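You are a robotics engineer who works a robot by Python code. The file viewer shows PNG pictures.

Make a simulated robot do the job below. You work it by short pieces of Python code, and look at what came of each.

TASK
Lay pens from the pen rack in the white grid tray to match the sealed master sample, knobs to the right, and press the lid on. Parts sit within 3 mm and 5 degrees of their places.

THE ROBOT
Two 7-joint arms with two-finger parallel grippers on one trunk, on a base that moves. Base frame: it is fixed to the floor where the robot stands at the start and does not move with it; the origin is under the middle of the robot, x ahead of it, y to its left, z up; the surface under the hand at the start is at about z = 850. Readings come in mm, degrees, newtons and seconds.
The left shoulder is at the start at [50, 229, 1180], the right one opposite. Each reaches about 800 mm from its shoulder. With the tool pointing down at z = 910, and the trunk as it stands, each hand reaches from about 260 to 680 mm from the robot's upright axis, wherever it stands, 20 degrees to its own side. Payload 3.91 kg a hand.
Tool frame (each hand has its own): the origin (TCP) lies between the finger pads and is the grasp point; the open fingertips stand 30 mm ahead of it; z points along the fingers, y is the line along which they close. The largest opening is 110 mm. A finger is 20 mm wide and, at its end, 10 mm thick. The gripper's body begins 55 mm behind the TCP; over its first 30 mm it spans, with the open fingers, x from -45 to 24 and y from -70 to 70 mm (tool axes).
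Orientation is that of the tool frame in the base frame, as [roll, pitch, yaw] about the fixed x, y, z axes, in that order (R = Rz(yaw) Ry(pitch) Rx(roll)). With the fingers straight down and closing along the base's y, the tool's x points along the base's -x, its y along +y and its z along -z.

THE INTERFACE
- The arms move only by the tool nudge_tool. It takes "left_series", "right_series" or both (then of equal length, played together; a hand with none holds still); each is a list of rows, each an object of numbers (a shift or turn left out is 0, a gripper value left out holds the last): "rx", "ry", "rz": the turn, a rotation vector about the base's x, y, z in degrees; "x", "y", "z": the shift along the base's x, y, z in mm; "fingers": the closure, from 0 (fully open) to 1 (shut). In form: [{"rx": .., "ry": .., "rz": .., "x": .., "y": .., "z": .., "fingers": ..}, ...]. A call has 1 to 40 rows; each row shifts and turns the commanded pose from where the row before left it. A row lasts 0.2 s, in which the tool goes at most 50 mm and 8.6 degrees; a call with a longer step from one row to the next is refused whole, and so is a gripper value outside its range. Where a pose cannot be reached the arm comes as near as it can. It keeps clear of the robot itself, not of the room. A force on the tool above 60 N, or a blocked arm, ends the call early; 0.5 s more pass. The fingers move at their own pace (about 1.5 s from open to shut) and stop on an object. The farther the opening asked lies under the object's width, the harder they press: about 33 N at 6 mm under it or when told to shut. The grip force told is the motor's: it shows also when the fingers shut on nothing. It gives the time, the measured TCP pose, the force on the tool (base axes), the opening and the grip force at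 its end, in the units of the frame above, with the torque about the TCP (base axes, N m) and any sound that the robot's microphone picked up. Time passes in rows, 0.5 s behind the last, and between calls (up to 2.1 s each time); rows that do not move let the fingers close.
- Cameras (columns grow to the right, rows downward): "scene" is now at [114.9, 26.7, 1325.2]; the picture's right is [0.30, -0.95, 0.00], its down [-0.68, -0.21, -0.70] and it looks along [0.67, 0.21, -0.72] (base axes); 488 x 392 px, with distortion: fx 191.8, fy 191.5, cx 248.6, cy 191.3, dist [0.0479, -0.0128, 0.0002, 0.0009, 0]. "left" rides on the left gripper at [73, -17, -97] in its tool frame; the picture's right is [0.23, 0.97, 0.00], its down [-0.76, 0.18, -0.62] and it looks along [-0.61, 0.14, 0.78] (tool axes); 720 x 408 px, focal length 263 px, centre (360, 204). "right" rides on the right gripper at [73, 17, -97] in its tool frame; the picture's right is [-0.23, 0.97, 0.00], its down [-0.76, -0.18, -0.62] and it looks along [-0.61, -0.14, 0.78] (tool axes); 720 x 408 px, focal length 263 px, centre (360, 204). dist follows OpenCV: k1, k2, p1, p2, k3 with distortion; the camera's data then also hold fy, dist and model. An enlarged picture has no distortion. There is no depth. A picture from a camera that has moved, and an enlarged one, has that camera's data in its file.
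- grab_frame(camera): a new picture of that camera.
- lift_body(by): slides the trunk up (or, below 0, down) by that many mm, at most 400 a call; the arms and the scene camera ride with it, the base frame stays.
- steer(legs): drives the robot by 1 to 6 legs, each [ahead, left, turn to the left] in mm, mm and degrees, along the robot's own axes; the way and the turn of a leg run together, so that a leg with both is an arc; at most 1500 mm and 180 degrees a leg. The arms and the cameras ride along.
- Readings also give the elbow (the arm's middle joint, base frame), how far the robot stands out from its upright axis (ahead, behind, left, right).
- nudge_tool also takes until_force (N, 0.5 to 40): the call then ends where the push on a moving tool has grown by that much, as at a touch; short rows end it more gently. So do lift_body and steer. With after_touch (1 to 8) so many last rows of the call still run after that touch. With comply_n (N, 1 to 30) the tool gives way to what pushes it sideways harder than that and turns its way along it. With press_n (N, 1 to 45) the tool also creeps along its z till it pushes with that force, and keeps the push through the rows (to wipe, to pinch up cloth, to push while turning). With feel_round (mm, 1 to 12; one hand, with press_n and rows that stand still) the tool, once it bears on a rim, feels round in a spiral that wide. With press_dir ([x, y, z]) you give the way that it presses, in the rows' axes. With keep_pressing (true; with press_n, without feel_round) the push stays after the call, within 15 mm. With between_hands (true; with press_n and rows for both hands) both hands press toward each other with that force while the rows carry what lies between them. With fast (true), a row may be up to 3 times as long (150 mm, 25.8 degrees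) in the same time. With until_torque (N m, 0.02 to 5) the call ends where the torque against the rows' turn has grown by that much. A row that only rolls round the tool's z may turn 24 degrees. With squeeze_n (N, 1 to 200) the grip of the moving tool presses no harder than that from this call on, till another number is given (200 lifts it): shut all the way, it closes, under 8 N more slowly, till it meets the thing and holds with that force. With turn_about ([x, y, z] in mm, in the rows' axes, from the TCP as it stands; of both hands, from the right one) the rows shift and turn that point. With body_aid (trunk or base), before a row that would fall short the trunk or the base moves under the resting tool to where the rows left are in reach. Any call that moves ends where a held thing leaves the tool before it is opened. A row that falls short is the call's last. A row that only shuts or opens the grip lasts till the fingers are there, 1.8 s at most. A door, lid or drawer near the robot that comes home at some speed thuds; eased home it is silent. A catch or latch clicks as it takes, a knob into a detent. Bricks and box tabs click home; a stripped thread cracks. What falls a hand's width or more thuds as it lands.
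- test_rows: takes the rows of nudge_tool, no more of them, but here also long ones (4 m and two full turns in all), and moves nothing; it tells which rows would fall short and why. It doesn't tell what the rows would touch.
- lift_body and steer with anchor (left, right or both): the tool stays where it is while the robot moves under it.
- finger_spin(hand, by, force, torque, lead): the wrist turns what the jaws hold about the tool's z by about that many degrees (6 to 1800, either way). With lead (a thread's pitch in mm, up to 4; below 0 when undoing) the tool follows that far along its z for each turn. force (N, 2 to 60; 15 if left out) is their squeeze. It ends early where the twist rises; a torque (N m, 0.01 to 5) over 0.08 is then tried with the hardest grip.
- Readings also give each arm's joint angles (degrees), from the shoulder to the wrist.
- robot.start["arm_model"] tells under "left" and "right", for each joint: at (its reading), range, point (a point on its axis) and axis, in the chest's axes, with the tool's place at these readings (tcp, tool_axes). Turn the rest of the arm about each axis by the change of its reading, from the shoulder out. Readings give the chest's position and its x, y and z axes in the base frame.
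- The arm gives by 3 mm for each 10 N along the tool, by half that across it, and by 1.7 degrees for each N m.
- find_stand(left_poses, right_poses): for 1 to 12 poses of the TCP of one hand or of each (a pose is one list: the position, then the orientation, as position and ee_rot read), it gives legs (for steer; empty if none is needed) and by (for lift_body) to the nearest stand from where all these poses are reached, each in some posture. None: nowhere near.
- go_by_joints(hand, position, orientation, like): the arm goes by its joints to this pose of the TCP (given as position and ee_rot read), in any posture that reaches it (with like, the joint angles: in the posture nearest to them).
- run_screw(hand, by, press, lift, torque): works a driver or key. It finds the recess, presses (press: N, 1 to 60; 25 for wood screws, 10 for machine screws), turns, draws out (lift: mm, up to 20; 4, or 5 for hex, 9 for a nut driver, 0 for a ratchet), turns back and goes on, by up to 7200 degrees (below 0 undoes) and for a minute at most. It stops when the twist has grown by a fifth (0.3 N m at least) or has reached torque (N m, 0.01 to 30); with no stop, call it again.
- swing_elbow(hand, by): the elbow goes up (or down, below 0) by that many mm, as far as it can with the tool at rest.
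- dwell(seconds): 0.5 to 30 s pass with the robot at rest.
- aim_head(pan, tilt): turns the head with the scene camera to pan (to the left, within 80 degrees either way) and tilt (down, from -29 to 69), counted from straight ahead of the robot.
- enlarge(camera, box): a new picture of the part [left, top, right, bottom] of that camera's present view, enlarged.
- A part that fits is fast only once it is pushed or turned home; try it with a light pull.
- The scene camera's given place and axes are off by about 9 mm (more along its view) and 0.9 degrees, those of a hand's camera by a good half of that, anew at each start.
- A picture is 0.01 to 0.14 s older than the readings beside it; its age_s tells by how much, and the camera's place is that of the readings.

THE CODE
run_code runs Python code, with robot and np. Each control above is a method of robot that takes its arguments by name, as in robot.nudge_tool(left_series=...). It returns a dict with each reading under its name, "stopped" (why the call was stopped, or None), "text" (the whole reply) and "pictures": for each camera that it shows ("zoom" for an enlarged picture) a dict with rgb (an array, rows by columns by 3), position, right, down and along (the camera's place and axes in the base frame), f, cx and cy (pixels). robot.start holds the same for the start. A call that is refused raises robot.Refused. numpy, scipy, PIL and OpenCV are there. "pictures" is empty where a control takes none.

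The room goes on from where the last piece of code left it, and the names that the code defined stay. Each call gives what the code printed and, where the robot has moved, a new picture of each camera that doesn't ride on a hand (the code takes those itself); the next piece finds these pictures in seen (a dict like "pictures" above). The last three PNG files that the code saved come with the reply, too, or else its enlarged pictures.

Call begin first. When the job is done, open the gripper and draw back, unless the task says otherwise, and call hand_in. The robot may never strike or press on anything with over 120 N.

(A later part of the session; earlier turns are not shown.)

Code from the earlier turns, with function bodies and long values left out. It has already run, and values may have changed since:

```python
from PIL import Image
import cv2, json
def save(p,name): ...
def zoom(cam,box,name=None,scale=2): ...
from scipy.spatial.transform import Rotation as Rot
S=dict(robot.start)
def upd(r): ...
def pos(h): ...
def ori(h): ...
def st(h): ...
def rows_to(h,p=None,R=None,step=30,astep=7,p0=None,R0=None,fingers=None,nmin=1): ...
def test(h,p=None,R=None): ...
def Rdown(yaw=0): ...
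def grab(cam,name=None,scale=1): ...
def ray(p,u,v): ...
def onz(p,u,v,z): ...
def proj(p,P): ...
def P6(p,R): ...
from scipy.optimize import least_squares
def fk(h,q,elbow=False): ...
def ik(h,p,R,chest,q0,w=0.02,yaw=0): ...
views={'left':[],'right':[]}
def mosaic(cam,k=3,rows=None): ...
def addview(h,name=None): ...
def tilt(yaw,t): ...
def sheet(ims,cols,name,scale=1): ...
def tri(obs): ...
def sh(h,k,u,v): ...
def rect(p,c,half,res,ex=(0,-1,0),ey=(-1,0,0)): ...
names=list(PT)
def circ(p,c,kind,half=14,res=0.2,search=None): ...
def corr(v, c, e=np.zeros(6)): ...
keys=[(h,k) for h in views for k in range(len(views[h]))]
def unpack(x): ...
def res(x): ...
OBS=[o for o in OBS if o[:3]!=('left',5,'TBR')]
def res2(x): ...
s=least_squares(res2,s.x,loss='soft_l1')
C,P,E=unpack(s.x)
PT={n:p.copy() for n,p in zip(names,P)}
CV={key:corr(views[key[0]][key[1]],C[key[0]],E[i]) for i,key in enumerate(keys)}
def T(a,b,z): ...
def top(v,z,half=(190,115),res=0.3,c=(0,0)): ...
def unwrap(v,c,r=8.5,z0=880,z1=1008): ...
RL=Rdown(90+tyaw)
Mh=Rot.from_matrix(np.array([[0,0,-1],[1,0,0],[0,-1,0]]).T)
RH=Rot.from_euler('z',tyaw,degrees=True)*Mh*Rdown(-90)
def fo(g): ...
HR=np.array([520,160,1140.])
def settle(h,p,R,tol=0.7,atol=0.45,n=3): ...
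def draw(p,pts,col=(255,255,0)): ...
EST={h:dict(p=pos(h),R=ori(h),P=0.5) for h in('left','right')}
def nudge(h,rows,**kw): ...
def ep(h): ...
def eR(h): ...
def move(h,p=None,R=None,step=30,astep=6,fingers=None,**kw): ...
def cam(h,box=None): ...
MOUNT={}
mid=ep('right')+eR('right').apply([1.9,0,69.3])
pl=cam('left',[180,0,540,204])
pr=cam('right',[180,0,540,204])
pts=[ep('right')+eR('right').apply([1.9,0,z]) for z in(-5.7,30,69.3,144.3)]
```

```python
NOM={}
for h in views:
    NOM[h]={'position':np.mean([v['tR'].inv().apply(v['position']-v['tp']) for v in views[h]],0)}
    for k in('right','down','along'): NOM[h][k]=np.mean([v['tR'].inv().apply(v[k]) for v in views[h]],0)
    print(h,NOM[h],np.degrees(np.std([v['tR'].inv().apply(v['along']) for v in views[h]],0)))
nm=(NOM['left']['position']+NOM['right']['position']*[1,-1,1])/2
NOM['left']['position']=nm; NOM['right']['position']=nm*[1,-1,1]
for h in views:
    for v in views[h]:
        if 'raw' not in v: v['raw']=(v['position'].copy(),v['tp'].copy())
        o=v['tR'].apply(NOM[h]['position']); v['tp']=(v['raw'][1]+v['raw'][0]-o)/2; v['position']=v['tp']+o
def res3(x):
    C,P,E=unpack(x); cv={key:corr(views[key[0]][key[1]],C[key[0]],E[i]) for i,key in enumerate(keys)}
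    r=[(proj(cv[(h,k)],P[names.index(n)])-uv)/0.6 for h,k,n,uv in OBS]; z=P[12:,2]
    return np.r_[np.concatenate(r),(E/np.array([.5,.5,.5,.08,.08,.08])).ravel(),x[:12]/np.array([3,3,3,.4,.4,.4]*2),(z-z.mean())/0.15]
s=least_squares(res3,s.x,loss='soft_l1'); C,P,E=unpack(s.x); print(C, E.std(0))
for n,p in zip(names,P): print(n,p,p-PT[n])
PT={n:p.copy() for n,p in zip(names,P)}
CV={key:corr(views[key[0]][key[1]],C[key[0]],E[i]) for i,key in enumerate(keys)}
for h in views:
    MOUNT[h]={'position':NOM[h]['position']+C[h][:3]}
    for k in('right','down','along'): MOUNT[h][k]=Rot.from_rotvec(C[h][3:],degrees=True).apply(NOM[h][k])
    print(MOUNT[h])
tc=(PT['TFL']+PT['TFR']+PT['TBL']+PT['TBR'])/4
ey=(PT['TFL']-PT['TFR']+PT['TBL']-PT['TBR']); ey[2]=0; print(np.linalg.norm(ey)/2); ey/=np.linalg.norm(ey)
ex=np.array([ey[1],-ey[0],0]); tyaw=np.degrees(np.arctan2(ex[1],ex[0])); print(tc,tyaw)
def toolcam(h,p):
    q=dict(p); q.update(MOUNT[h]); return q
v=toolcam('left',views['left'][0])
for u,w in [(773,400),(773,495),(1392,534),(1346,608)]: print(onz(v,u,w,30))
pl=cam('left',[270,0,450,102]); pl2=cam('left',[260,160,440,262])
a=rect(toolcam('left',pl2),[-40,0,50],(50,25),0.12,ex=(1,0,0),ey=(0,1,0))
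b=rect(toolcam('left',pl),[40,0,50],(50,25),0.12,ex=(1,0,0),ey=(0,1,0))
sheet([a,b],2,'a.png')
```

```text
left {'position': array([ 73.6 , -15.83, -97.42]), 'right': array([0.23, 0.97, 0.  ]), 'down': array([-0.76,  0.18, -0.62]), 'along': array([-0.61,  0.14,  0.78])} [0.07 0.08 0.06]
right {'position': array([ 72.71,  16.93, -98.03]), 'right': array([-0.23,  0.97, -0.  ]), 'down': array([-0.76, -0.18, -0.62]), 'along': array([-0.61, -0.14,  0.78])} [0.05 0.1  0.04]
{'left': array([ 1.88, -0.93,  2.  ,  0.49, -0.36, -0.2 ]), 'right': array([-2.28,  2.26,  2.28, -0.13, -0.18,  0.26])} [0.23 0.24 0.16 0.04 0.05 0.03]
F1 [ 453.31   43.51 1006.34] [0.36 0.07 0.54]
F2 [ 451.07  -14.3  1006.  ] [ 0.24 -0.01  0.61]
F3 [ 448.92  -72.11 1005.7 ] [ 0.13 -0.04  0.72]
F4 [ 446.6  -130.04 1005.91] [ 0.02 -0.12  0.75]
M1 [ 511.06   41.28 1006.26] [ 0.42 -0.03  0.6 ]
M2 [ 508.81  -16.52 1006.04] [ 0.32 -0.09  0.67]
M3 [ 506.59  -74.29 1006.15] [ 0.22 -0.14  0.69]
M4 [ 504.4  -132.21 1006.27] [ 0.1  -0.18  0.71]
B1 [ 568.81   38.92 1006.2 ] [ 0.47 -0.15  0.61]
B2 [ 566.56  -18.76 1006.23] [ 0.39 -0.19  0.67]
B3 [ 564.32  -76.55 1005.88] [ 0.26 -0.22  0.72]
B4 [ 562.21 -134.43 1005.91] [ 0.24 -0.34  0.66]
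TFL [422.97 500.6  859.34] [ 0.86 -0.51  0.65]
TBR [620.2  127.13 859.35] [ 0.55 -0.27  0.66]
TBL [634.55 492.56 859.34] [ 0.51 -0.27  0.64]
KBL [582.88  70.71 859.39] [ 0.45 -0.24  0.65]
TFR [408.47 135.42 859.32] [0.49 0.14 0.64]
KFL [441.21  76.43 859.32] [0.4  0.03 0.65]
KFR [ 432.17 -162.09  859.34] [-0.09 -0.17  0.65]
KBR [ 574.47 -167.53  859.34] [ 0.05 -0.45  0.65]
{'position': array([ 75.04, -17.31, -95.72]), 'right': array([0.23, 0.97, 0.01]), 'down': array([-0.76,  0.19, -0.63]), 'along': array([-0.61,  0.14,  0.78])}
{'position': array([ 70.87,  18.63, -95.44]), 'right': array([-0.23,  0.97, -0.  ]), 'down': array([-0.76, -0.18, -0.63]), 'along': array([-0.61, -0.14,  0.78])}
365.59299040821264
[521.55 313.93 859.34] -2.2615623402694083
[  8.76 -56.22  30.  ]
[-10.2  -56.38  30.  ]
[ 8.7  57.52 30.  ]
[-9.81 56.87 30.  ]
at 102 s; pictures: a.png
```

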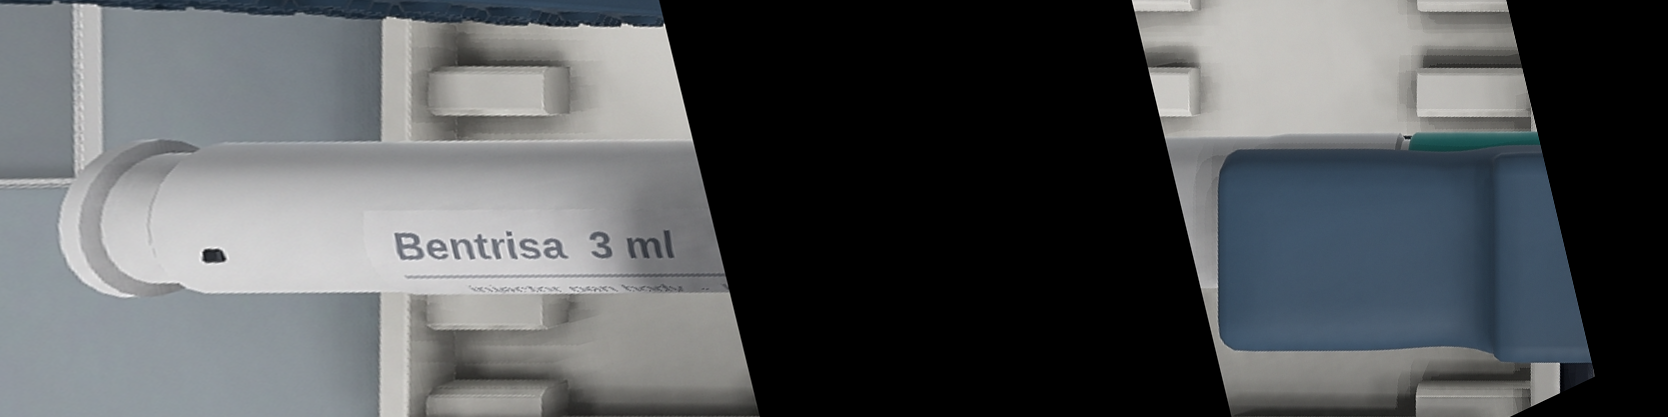

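```python
RL=Rdown(90+tyaw); RP=Rdown(-90+tyaw); RH=Rot.from_euler('z',tyaw,degrees=True)*Mh*Rdown(-90)
print(ep('left'),ep('right'),mid)
gl=np.array([*(ep('left')+eR('left').apply([0,0.4,0]))[:2],mid[2]+23.5])
move('left',gl,RL,step=10,until_force=5); st('left')
nudge('left',[{'fingers':1}]+[{'x':0}]*3,squeeze_n=20); st('left'); st('right')
nudge('right',[{'fingers':fo(42)}]+[{'x':0}]*2); st('left'); st('right')
move('right',ep('right')-70*ey,step=15); st('right')
pl=cam('left',[270,0,450,102]); pl2=cam('left',[260,190,440,292])
a=rect(toolcam('left',pl2),[-50,0,23.5],(50,25),0.12,ex=(1,0,0),ey=(0,1,0))
b=rect(toolcam('left',pl),[50,0,23.5],(50,25),0.12,ex=(1,0,0),ey=(0,1,0))
pr=cam('right',[240,40,480,176])
sheet([a,b,cam('left')['rgb'],pr['rgb']],2,'a.png')
```

```text
[ 526.68  229.13 1188.96] [ 522.8  159.6 1138.7] [ 527.12  228.79 1138.69]
left pos [ 526.3  229.3 1161.9] rot [179.9  -0.3 -92.2] F [-0.2 -0.3 -0.2] gap 42.6 gf 0.0 q [108.4  37.5 -90.2 106.2 -72.6  96.3 -22.5] stop None
left pos [ 526.6  229.5 1161.9] rot [179.9  -0.3 -92.2] F [-0.2  0.  -0.6] gap 17.5 gf 19.4 q [108.4  37.5 -90.2 106.2 -72.7  96.3 -22.5] stop None
right pos [ 522.7  159.6 1138.7] rot [-90.    0.2  -1.9] F [-0.5 -0.8 -0.4] gap 18.2 gf 19.2 q [ 67.5  38.7 -80.6 110.8 -22.9  17.8   5.3] stop None
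left pos [ 526.5  229.4 1161.8] rot [179.9  -0.3 -92.2] F [-0.4 -0.1 -0.3] gap 17.5 gf 19.1 q [108.4  37.5 -90.2 106.2 -72.7  96.3 -22.5] stop None
right pos [ 522.7  159.6 1138.7] rot [-90.    0.2  -1.9] F [ 0.  -0.5 -0.4] gap 42.0 gf 0.1 q [ 67.5  38.7 -80.6 110.8 -22.9  17.8   5.3] stop None
right pos [ 517.4   89.1 1138.6] rot [-90.    0.2  -2. ] F [-0.1  0.4  0.2] gap 42.0 gf 0.1 q [ 62.9  50.5 -75.1 114.4 -20.3  26.6   2.7] stop None
at 108 s; pictures: scene, a.png
```

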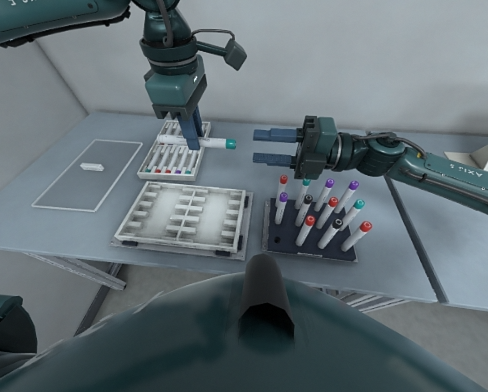

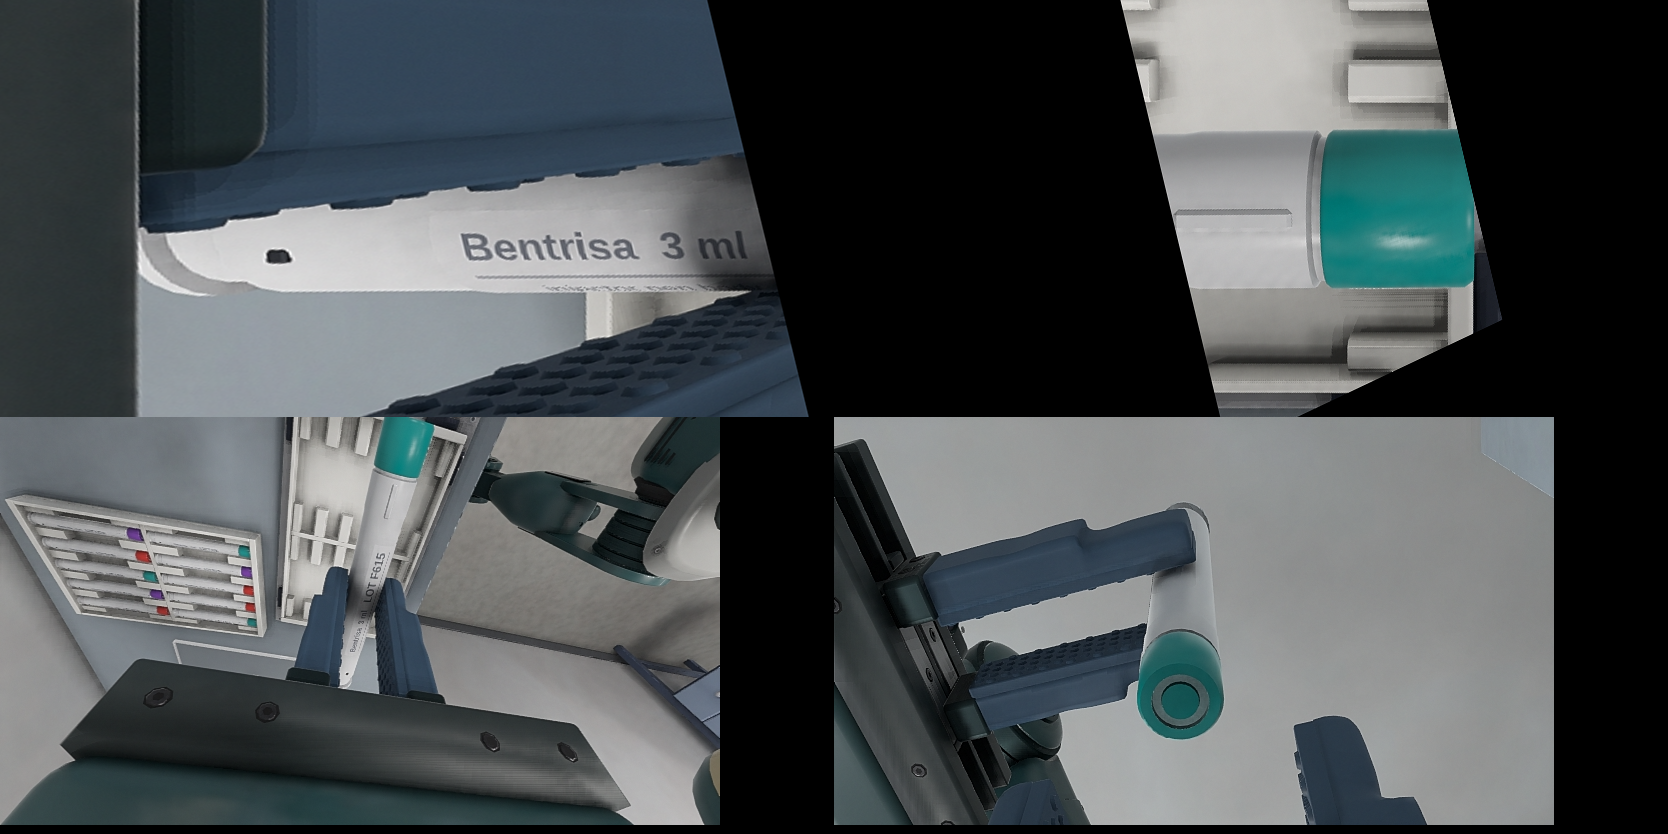

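```python
def slot(col,row): return T((row-2)*35.6,(79.8 if col=='L' else -79.8),0)
XO=0.8  # pen middle in the left tool's x
def slotpose(col,row,z): return slot(col,row)+XO*ey+[0,0,z]
move('left',slotpose('L',2,960),RL); move('left',slotpose('L',2,925),RL,step=10); st('left'); print(ep('left'))
def mos(h,boxes,c,half,res,ex_,ey_,tool=False):
    out=None
    for p in boxes:
        q=toolcam(h,p) if tool else p
        im=rect(q,c,half,res,ex=ex_,ey=ey_)
        out=im if out is None else np.where(out.sum(2,keepdims=True)>0,out,im)
    return out
B=[cam('left',b) for b in ([290,0,470,102],[270,95,450,197],[260,190,440,292])]
sc=slot('L',2)
a=mos('left',B,sc+[0,0,878.8],(95,30),0.12,-ey,-ex)
b=mos('left',B,sc+[0,0,ep('left')[2]-23.5],(95,30),0.12,-ey,-ex)
sheet([a,b],1,'a.png')
# sample, from an earlier view
v=CV[('left',4)]; print(v['position'])
Image.fromarray(rect(CV[('left',1)],[740,420,870],(110,100),0.2,ex=(-1,0,0),ey=(0,1,0))).save('b.png')
zoom('scene',[110,150,230,246],'c.png')
```

```text
left pos [525.8 393.9 924.9] rot [179.8   0.4 -92. ] F [ 0.2 -0.1 -0.5] gap 17.5 gf 18.9 q [  86.3   61.8 -106.9  108.9  -98.6   71.9  -43.4] stop None
[525.06 394.29 924.97]
[ 726.98  340.73 1164.97]
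at 112 s; pictures: scene, a.png, b.png, c.png
```

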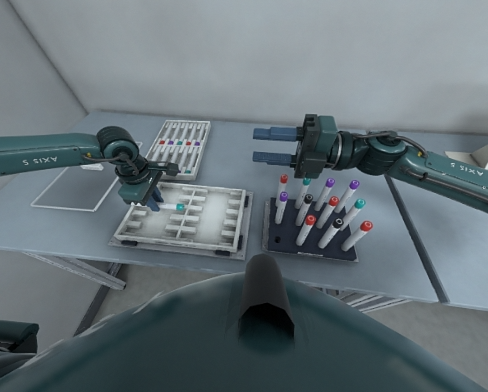

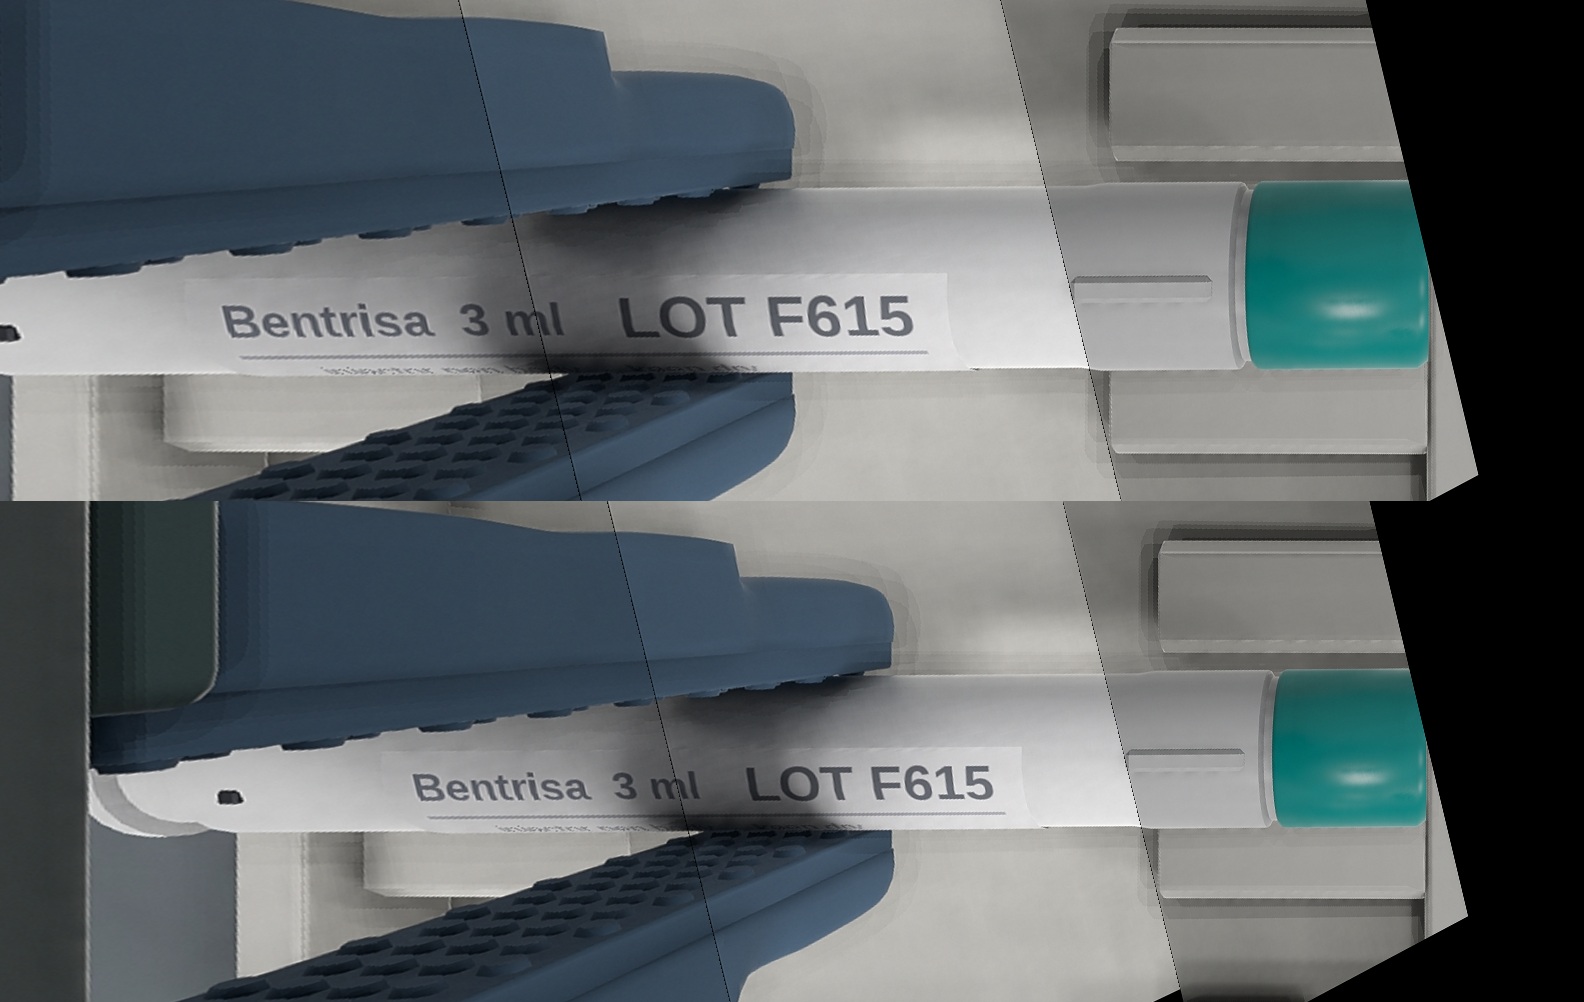

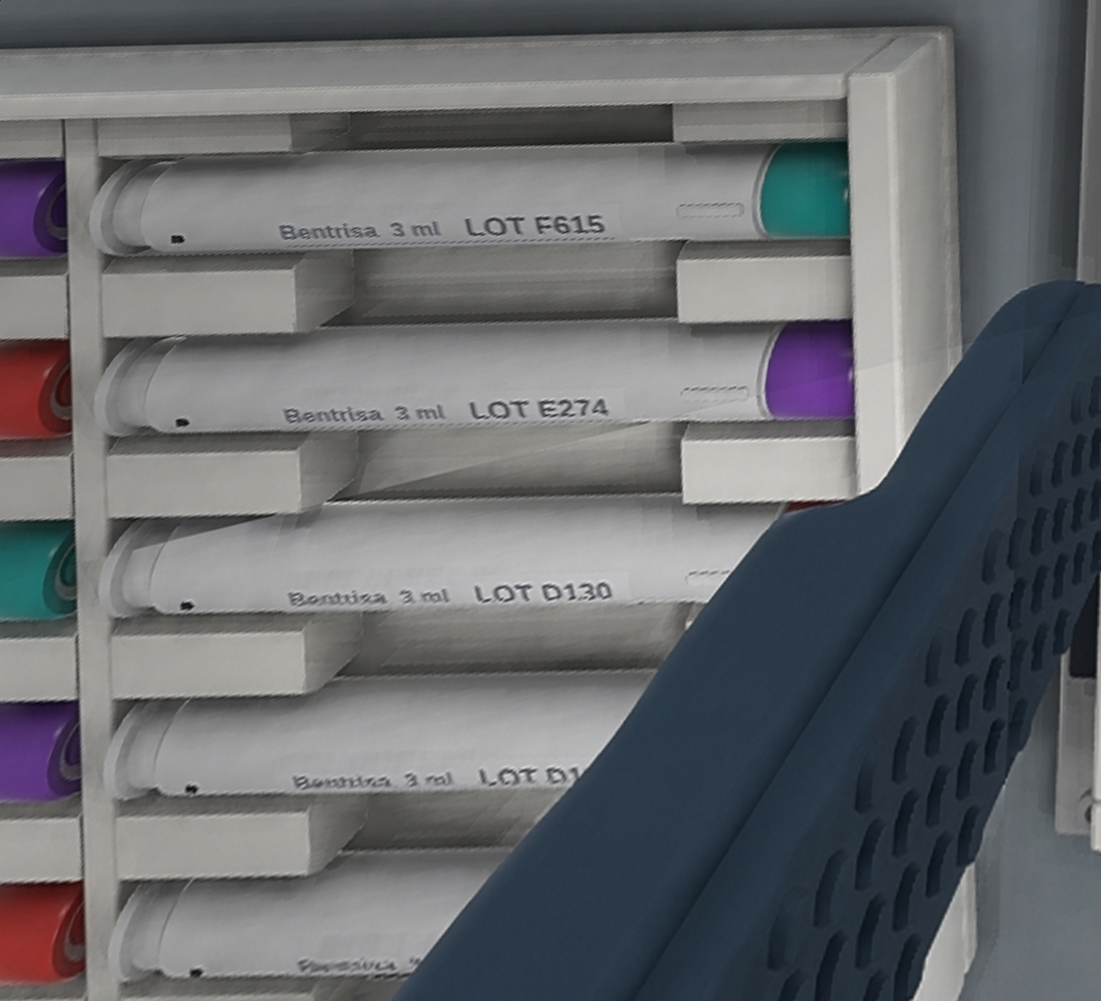

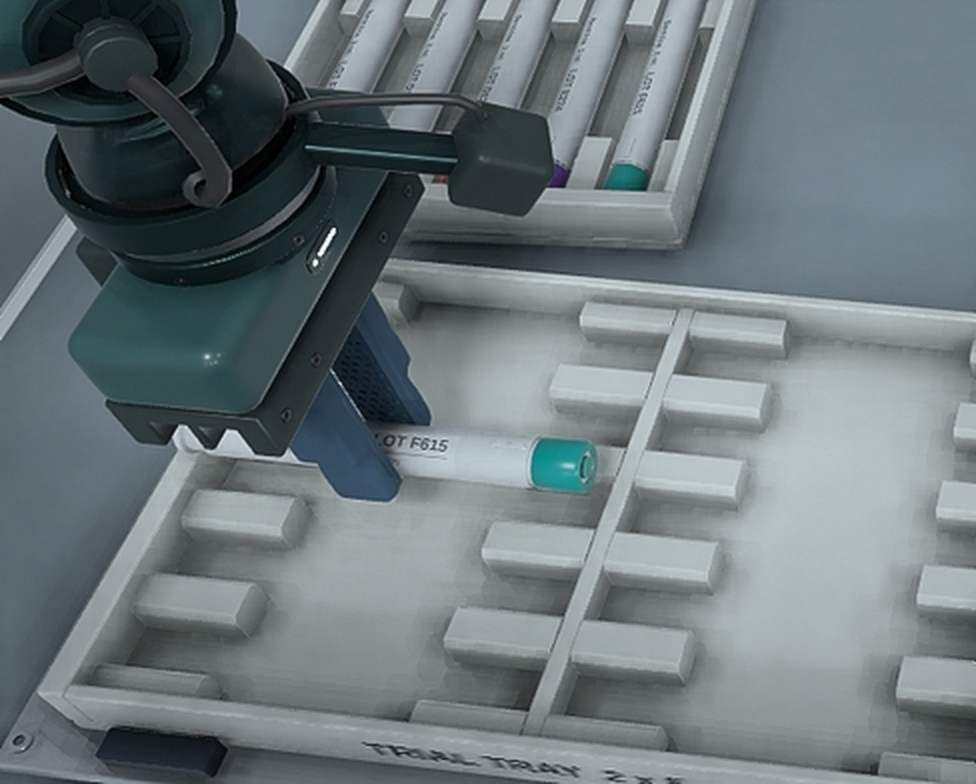

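```python
def eR(h): return ori(h)
move('left',ep('left')+1.0*ex+1.0*ey+[0,0,-4],RL); st('left')
B=[cam('left',b) for b in ([290,0,470,102],[270,95,450,197],[260,190,440,292])]
a=mos('left',B,sc+[0,0,877.2],(95,30),0.12,-ey,-ex)
r=nudge('left',[{'z':-1.5}]*18,until_force=3); st('left'); print(S['left_wrist_torque'])
B=[cam('left',b) for b in ([290,0,470,102],[270,95,450,197],[260,190,440,292])]
b=mos('left',B,sc+[0,0,877.2],(95,30),0.12,-ey,-ex)
sheet([a,b],1,'a.png')
zoom('scene',[120,180,200,244],'c.png')
```

```text
left pos [526.7 395.5 920.3] rot [179.9  -0.1 -92.1] F [ 0.6 -0.1 -0.5] gap 17.5 gf 19.6 q [  85.7   61.9 -106.8  108.3  -98.5   71.1  -44.1] stop None
STOPPED: stopped in row 18 (left hand): the force on the tool changed by as much as was asked; the commanded pose now lies on the row's line, as far along as the tool got
left pos [526.5 396.4 896.5] rot [180.   -0.2 -92.6] F [ 0.1  0.6 -0.4] gap 17.5 gf 18.7 q [  82.7   60.5 -107.6  106.1 -100.5   68.   -44.5] stop stopped in row 18 (left hand): the force on the tool changed by as much as was asked; the commanded pose now lies on the row's line, as far along as the tool got
[-0.01, 0.0, 0.02]
at 116 s; pictures: scene, a.png, c.png
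```

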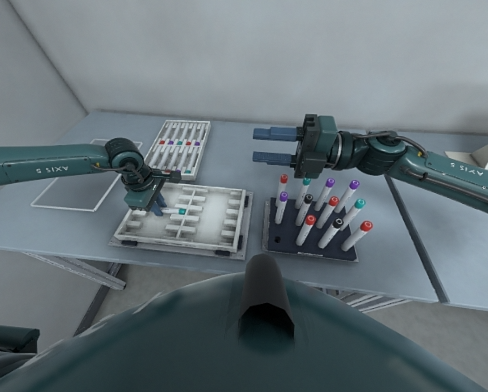

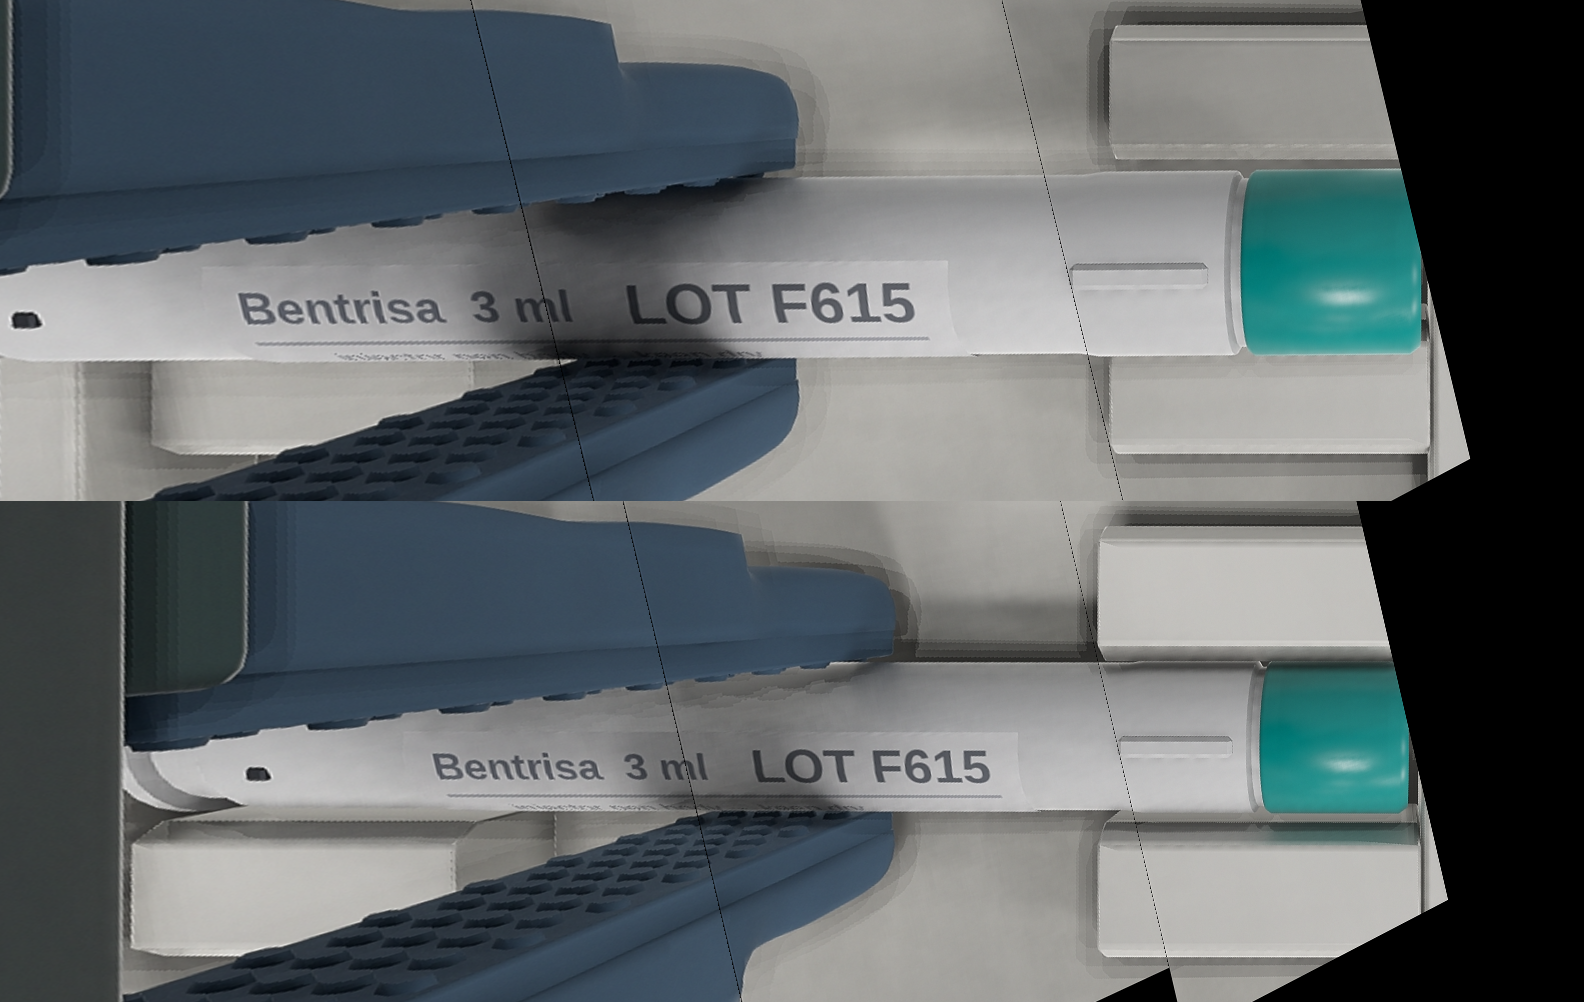

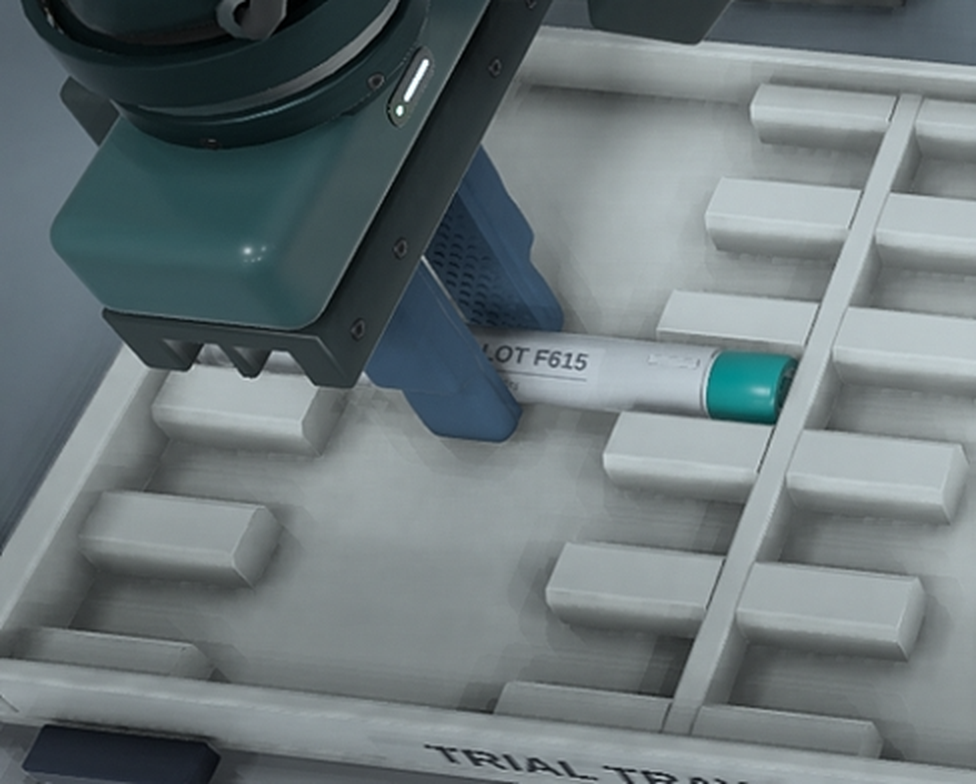

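```python
nudge('left',[{'fingers':fo(22.5)}]+[{'x':0}]*2); st('left')
nudge('left',[{'z':5}]*8,until_force=4); st('left')
move('left',T(0,-10,1010),RL,fingers=fo(42))
B=[cam('left',b) for b in ([240,0,480,136],[240,130,480,266])]
Image.fromarray(mos('left',B,sc+[0,0,874],(95,60),0.16,-ey,-ex)).save('a.png')
zoom('scene',[120,180,200,244],'c.png')
```

```text
left pos [526.4 396.4 896.5] rot [180.   -0.2 -92.6] F [-0.6  0.8  0.4] gap 22.6 gf 0.1 q [  82.7   60.5 -107.6  106.1 -100.5   68.   -44.5] stop None
left pos [526.4 394.4 936.8] rot [-180.    -0.2  -92.7] F [ 0.5 -0.1 -0.2] gap 22.6 gf 0.0 q [  86.5   62.6 -105.1  109.3  -97.6   73.3  -44.7] stop None
at 120 s; pictures: scene, a.png, c.png
```

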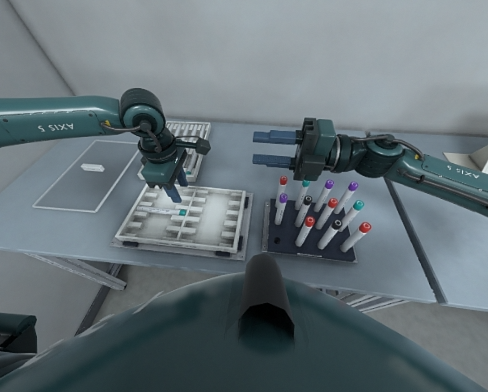

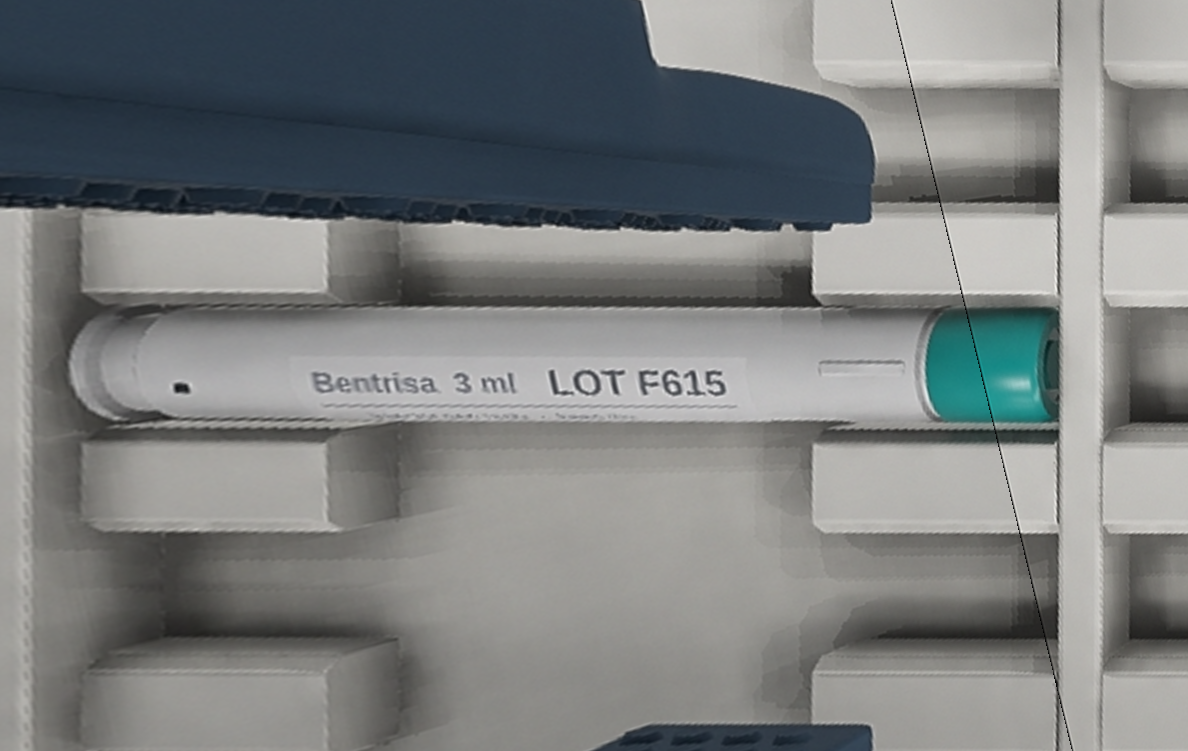

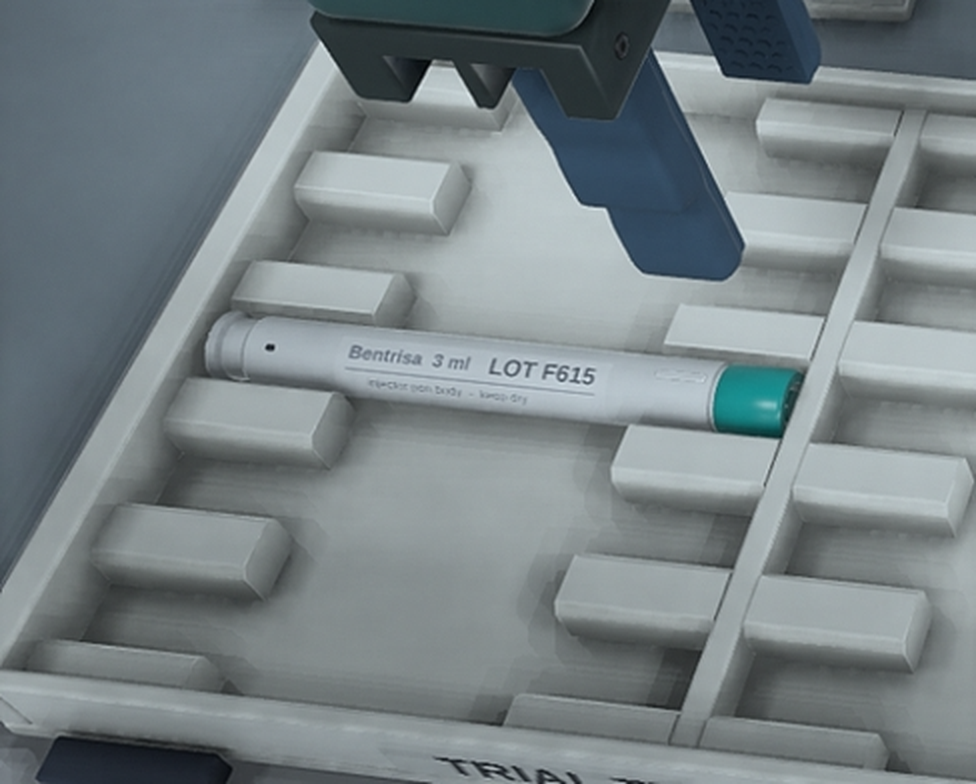

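```python
from scipy.ndimage import gaussian_filter1d
class Halt(Exception): pass
def chk(r):
    if r['stopped']: raise Halt(r['stopped'])
def edge(prof,lo,hi,sign=0):
    g=gaussian_filter1d(prof.astype(float),1.2,axis=0,order=1)
    if g.ndim>1: g=np.linalg.norm(g,axis=1) if sign==0 else g.mean(1)*sign
    else: g=np.abs(g) if sign==0 else g*sign
    lo,hi=int(lo),int(hi); i=lo+g[lo:hi].argmax(); return i,g[i]
def pick(n):
    c=PT[n]
    chk(move('right',[c[0],c[1],1175],RP,fingers=fo(42)))
    chk(move('right',[c[0],c[1],1045],RP)); nudge('right',[{'x':0}])
    p=cam('right',[240,50,480,186]); c2=circ(p,c,'pen',search=4); 
    u,v=proj(p,c2).astype(int); print('pen',n,'seen off',c2-c,'colour',p['rgb'][v-3:v+3,u-3:u+3].mean((0,1)))
    if np.linalg.norm(c2-c)>3: raise Halt('pen not where expected')
    chk(move('right',[c2[0],c2[1],1000.3],RP,step=10,until_force=5))
    nudge('right',[{'fingers':1}]+[{'x':0}]*3,squeeze_n=20)
    if not 17<S['right_finger_gap']<19.5: raise Halt('gap %s'%S['right_finger_gap'])
    chk(nudge('right',[{'z':5}]*8,until_force=8))
    chk(move('right',ep('right')*[1,1,0]+[0,0,1180],step=25))
    chk(move('right',HR,RH,astep=5))
def handover():
    mid=ep('right')+eR('right').apply([0,0,68.0])
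    chk(move('left',[mid[0],mid[1]+70,mid[2]+55],RL,fingers=fo(42))); chk(move('left',mid+[0,0,50],RL)); nudge('left',[{'x':0}])
    p=toolcam('left',cam('left',[270,110,450,212])); im=rect(p,[0,0,50],(30,20),0.1,ex=(1,0,0),ey=(0,1,0))
    prof=im[:,200:330].astype(float).mean(1)
    return mid,im,prof
def take(mid,dy):
    gl=np.array([*(ep('left')+eR('left').apply([0,dy,0]))[:2],mid[2]+23.5])
    chk(move('left',gl,RL,step=10,until_force=5))
    nudge('left',[{'fingers':1}]+[{'x':0}]*3,squeeze_n=20); print('both hold',S['left_finger_gap'],S['left_force'],S['right_force'])
    if not 16.5<S['left_finger_gap']<19: raise Halt('gap')
    nudge('right',[{'fingers':fo(42)}]+[{'x':0}]*2)
    chk(move('right',ep('right')-70*ey,step=15))
def inhand(p):
    im=rect(toolcam('left',p),[62,0,23.5],(20,15),0.1,ex=(1,0,0),ey=(0,1,0)).astype(float)
    sat=(im.max(2)-im.min(2))/(im.max(2)+5)
    y0,_=edge(sat[:,200:280].mean(1),30,100,1); y1,_=edge(sat[:,200:280].mean(1),200,280,-1); yc=(y0+y1)//2
    x0,_=edge(sat[yc-30:yc+10].mean(0),100,220,1); x1,_=edge(sat[yc+30:yc+60].mean(0),280,380,-1)
    return dict(y=(y0+y1)/20-15,d=(y1-y0)/10,x0=x0/10+42,x1=x1/10+42,col=im[yc-20:yc,200:260].mean((0,1)))
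def hover(col,row,XO=0.5):
    sc=slot(col,row)
    chk(move('left',sc+(XO+0.6)*ey+0.8*ex+[0,0,965],RL,step=35)); chk(move('left',sc+(XO+0.6)*ey+0.8*ex+[0,0,921],RL,step=10)); nudge('left',[{'x':0}])
def look(col,row,name='a.png'):
    sc=slot(col,row)
    B=[cam('left',b) for b in ([290,0,470,102],[270,95,450,197],[260,190,440,292])]
    a=mos('left',B,sc+[0,0,877.2],(95,30),0.12,-ey,-ex); g=a.astype(float).mean(2)
    xe,s1=edge(g[60:130].mean(0),1080,1140,1); ye,s2=edge(g[:,1160:1330].mean(1),138,168,-1)
    ih=inhand(B[0])
    corner=sc-ey*(xe*0.12-95)-ex*(ye*0.12-30)
    want=corner-37.0*ey-9.7*ex
    kn=ep('left')+eR('left').apply([ih['x1'],ih['y'],23.5])
    d=want-kn; d[2]=0
    print(ih,'edges',xe,round(s1,1),ye,round(s2,1),'corr ex,ey',round(d@ex,2),round(d@ey,2),'rot',S['left_ee_rot'])
    cv2.line(a,(xe,10),(xe,40),(255,0,0),2); cv2.line(a,(1060,ye),(1100,ye),(255,0,0),2)
    return d,a
pick('F2'); mid,im,prof=handover(); Image.fromarray(im).save('b.png')
print(edge(prof,80,140),edge(prof,265,320)); st('left'); st('right')
```

```text
pen F2 seen off [-0.6 -0.6  0. ] colour [105.42  29.03  26.64]
STOPPED: stopped in row 7 (right hand): the held thing left the tool; the commanded pose is now the measured one
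Traceback (most recent call last):
  File "code28", line 59, in <module>
    pick('F2'); mid,im,prof=handover(); Image.fromarray(im).save('b.png')
                            ~~~~~~~~^^
  File "code28", line 26, in handover
    chk(move('left',[mid[0],mid[1]+70,mid[2]+55],RL,fingers=fo(42))); chk(move('left',mid+[0,0,50],RL)); nudge('left',[{'x':0}])
    ~~~^^^^^^^^^^^^^^^^^^^^^^^^^^^^^^^^^^^^^^^^^^^^^^^^^^^^^^^^^^^^^
  File "code28", line 5, in chk
    if r['stopped']: raise Halt(r['stopped'])
                     ^^^^^^^^^^^^^^^^^^^^^^^^
Halt: stopped in row 7 (right hand): the held thing left the tool; the commanded pose is now the measured one
at 142 s; pictures: scene, 272_zoom.png
```

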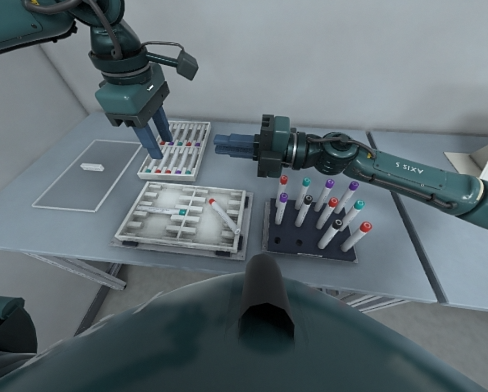

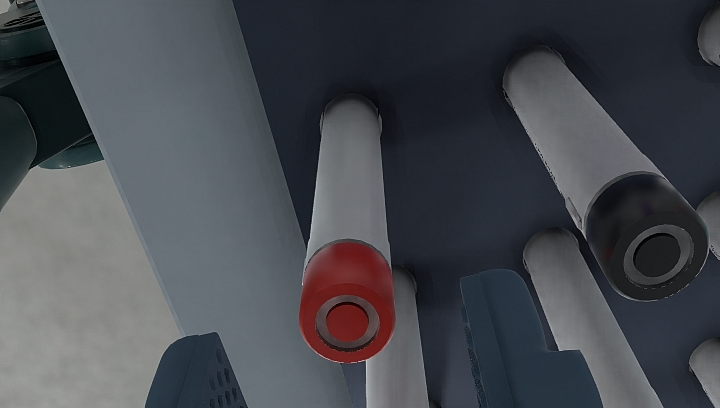

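```python
st('left'); st('right'); print(S['text'][-600:])
zoom('scene',[105,165,265,270],'a.png')
Image.fromarray(cam('left')['rgb']).save('b.png')
```

```text
left pos [ 521.7  299.4 1150.5] rot [-179.4    0.4  -92.3] F [ 0.1 -0.9  0.5] gap 41.4 gf 0.1 q [106.8  49.7 -90.  111.4 -75.7  97.9 -29.7] stop stopped in row 7 (right hand): the held thing left the tool; the commanded pose is now the measured one
right pos [ 519.9  160.8 1140.2] rot [-89.3   0.5  -2.7] F [-0.1  0.4  0. ] gap 10.3 gf 0.1 q [ 62.9  37.8 -75.9 111.1 -32.4  17.9  12.9] stop stopped in row 7 (right hand): the held thing left the tool; the commanded pose is now the measured one
ight_finger_gap: 10.3
right_gripper_force: 0.1
right_joint angles: [62.9, 37.8, -75.9, 111.1, -32.4, 17.9, 12.9]
right_elbow: [388.8, -302.0, 1119.8]
left joints allow a turn about the tool's z of: [140.0, -200.0]
trunk travel left (down, up): [-454.0, 49.0]
robot x, y, heading: [113.7, 98.3, 0.1]
stands out: [505.0, 295.0, 512.0, 468.0]
chest position: [111.1, 100.8, 1231.1]
chest axes: [[1.0, 0.0001, -0.0001], [-0.0001, 1.0, 0.0], [0.0001, 0.0, 1.0]]
head pan, tilt: [5.0, 52.0]
heard: thud
stopped in row 7 (right hand): the held thing left the tool; the commanded pose is now the measured one
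at 143 s; pictures: a.png, b.png
```

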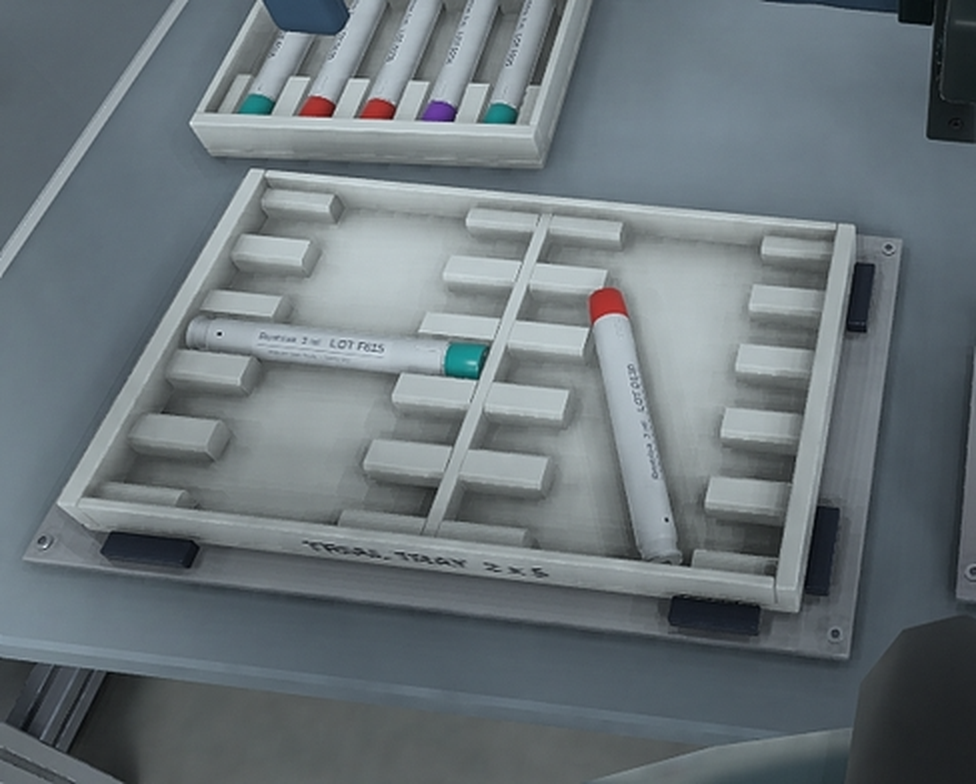

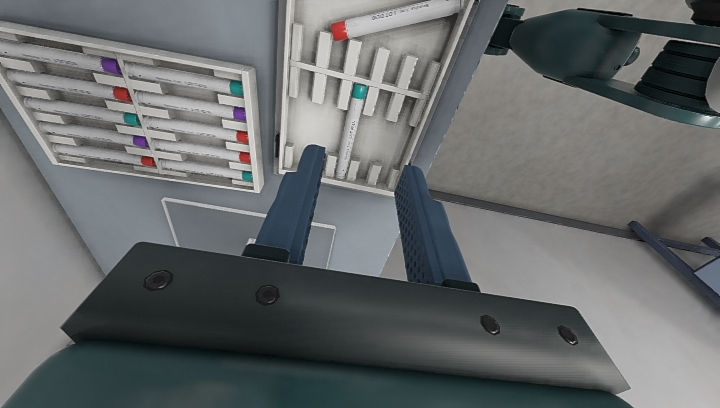

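```python
EST['right'].update(p=pos('right'),P=0.5); EST['left'].update(p=pos('left'),P=0.5)
chk(move('right',ep('right')-110*ey,RH,fingers=fo(42)))
chk(move('right',[480,-90,1180],RP)); st('right')
chk(move('left',[500,235,1000],Rdown(200))); nudge('left',[{'x':0}]); st('left')
B=[cam('left',b) for b in ([240,0,480,136],[240,130,480,266])]
im=mos('left',B,[490,240,873.4],(60,95),0.2,(0,-1,0),(-1,0,0)); Image.fromarray(im).save('a.png')
```

```text
right pos [ 481.4  -89.6 1180.2] rot [-179.7    0.1   87.8] F [ 0.5 -1.1 -0.7] gap 41.7 gf 0.0 q [102.8  50.2 -77.6 117.4 -71.9 105.5 -17.3] stop None
left pos [501.3 234.  999.8] rot [-179.7    0.    20.1] F [ 0.4 -0.8  0.4] gap 41.4 gf 0.1 q [  93.8   40.3 -102.3  116.2  -91.6   80.    95.8] stop None
at 153 s; pictures: scene, a.png
```

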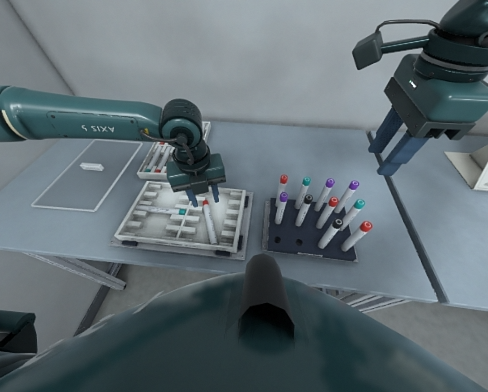

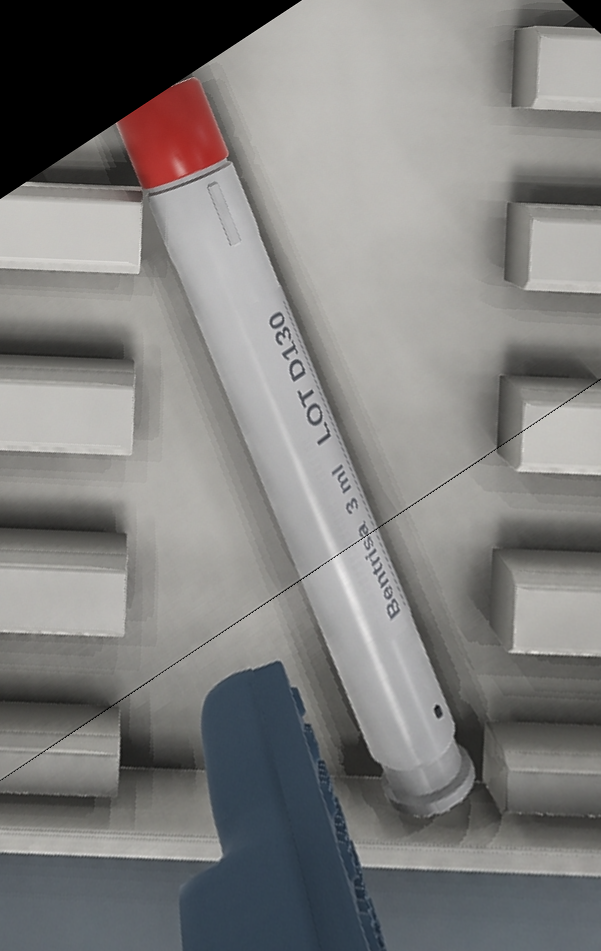

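```python
Rp=Rdown(201.8)
chk(move('left',[497.2,241.5,925],Rp,step=15,fingers=fo(29))); nudge('left',[{'x':0}]*2); st('left')
B=[cam('left',b) for b in ([290,0,470,102],[270,95,450,197],[260,190,440,292])]
a=mos('left',B,[0,0,ep('left')[2]-873.4],(95,30),0.15,(1,0,0),(0,1,0),tool=True)
cv2.line(a,(0,200),(1266,200),(0,255,0),1); cv2.line(a,(633+500,150),(633+500,250),(0,255,0),1)
Image.fromarray(a).save('a.png')
```

```text
left pos [496.7 241.9 924.1] rot [179.7   0.2  21.6] F [-0.6  1.1 -0.1] gap 28.4 gf 0.1 q [  83.9   40.2 -107.   113.2 -102.9   72.5   97.3] stop None
at 155 s; pictures: scene, a.png
```

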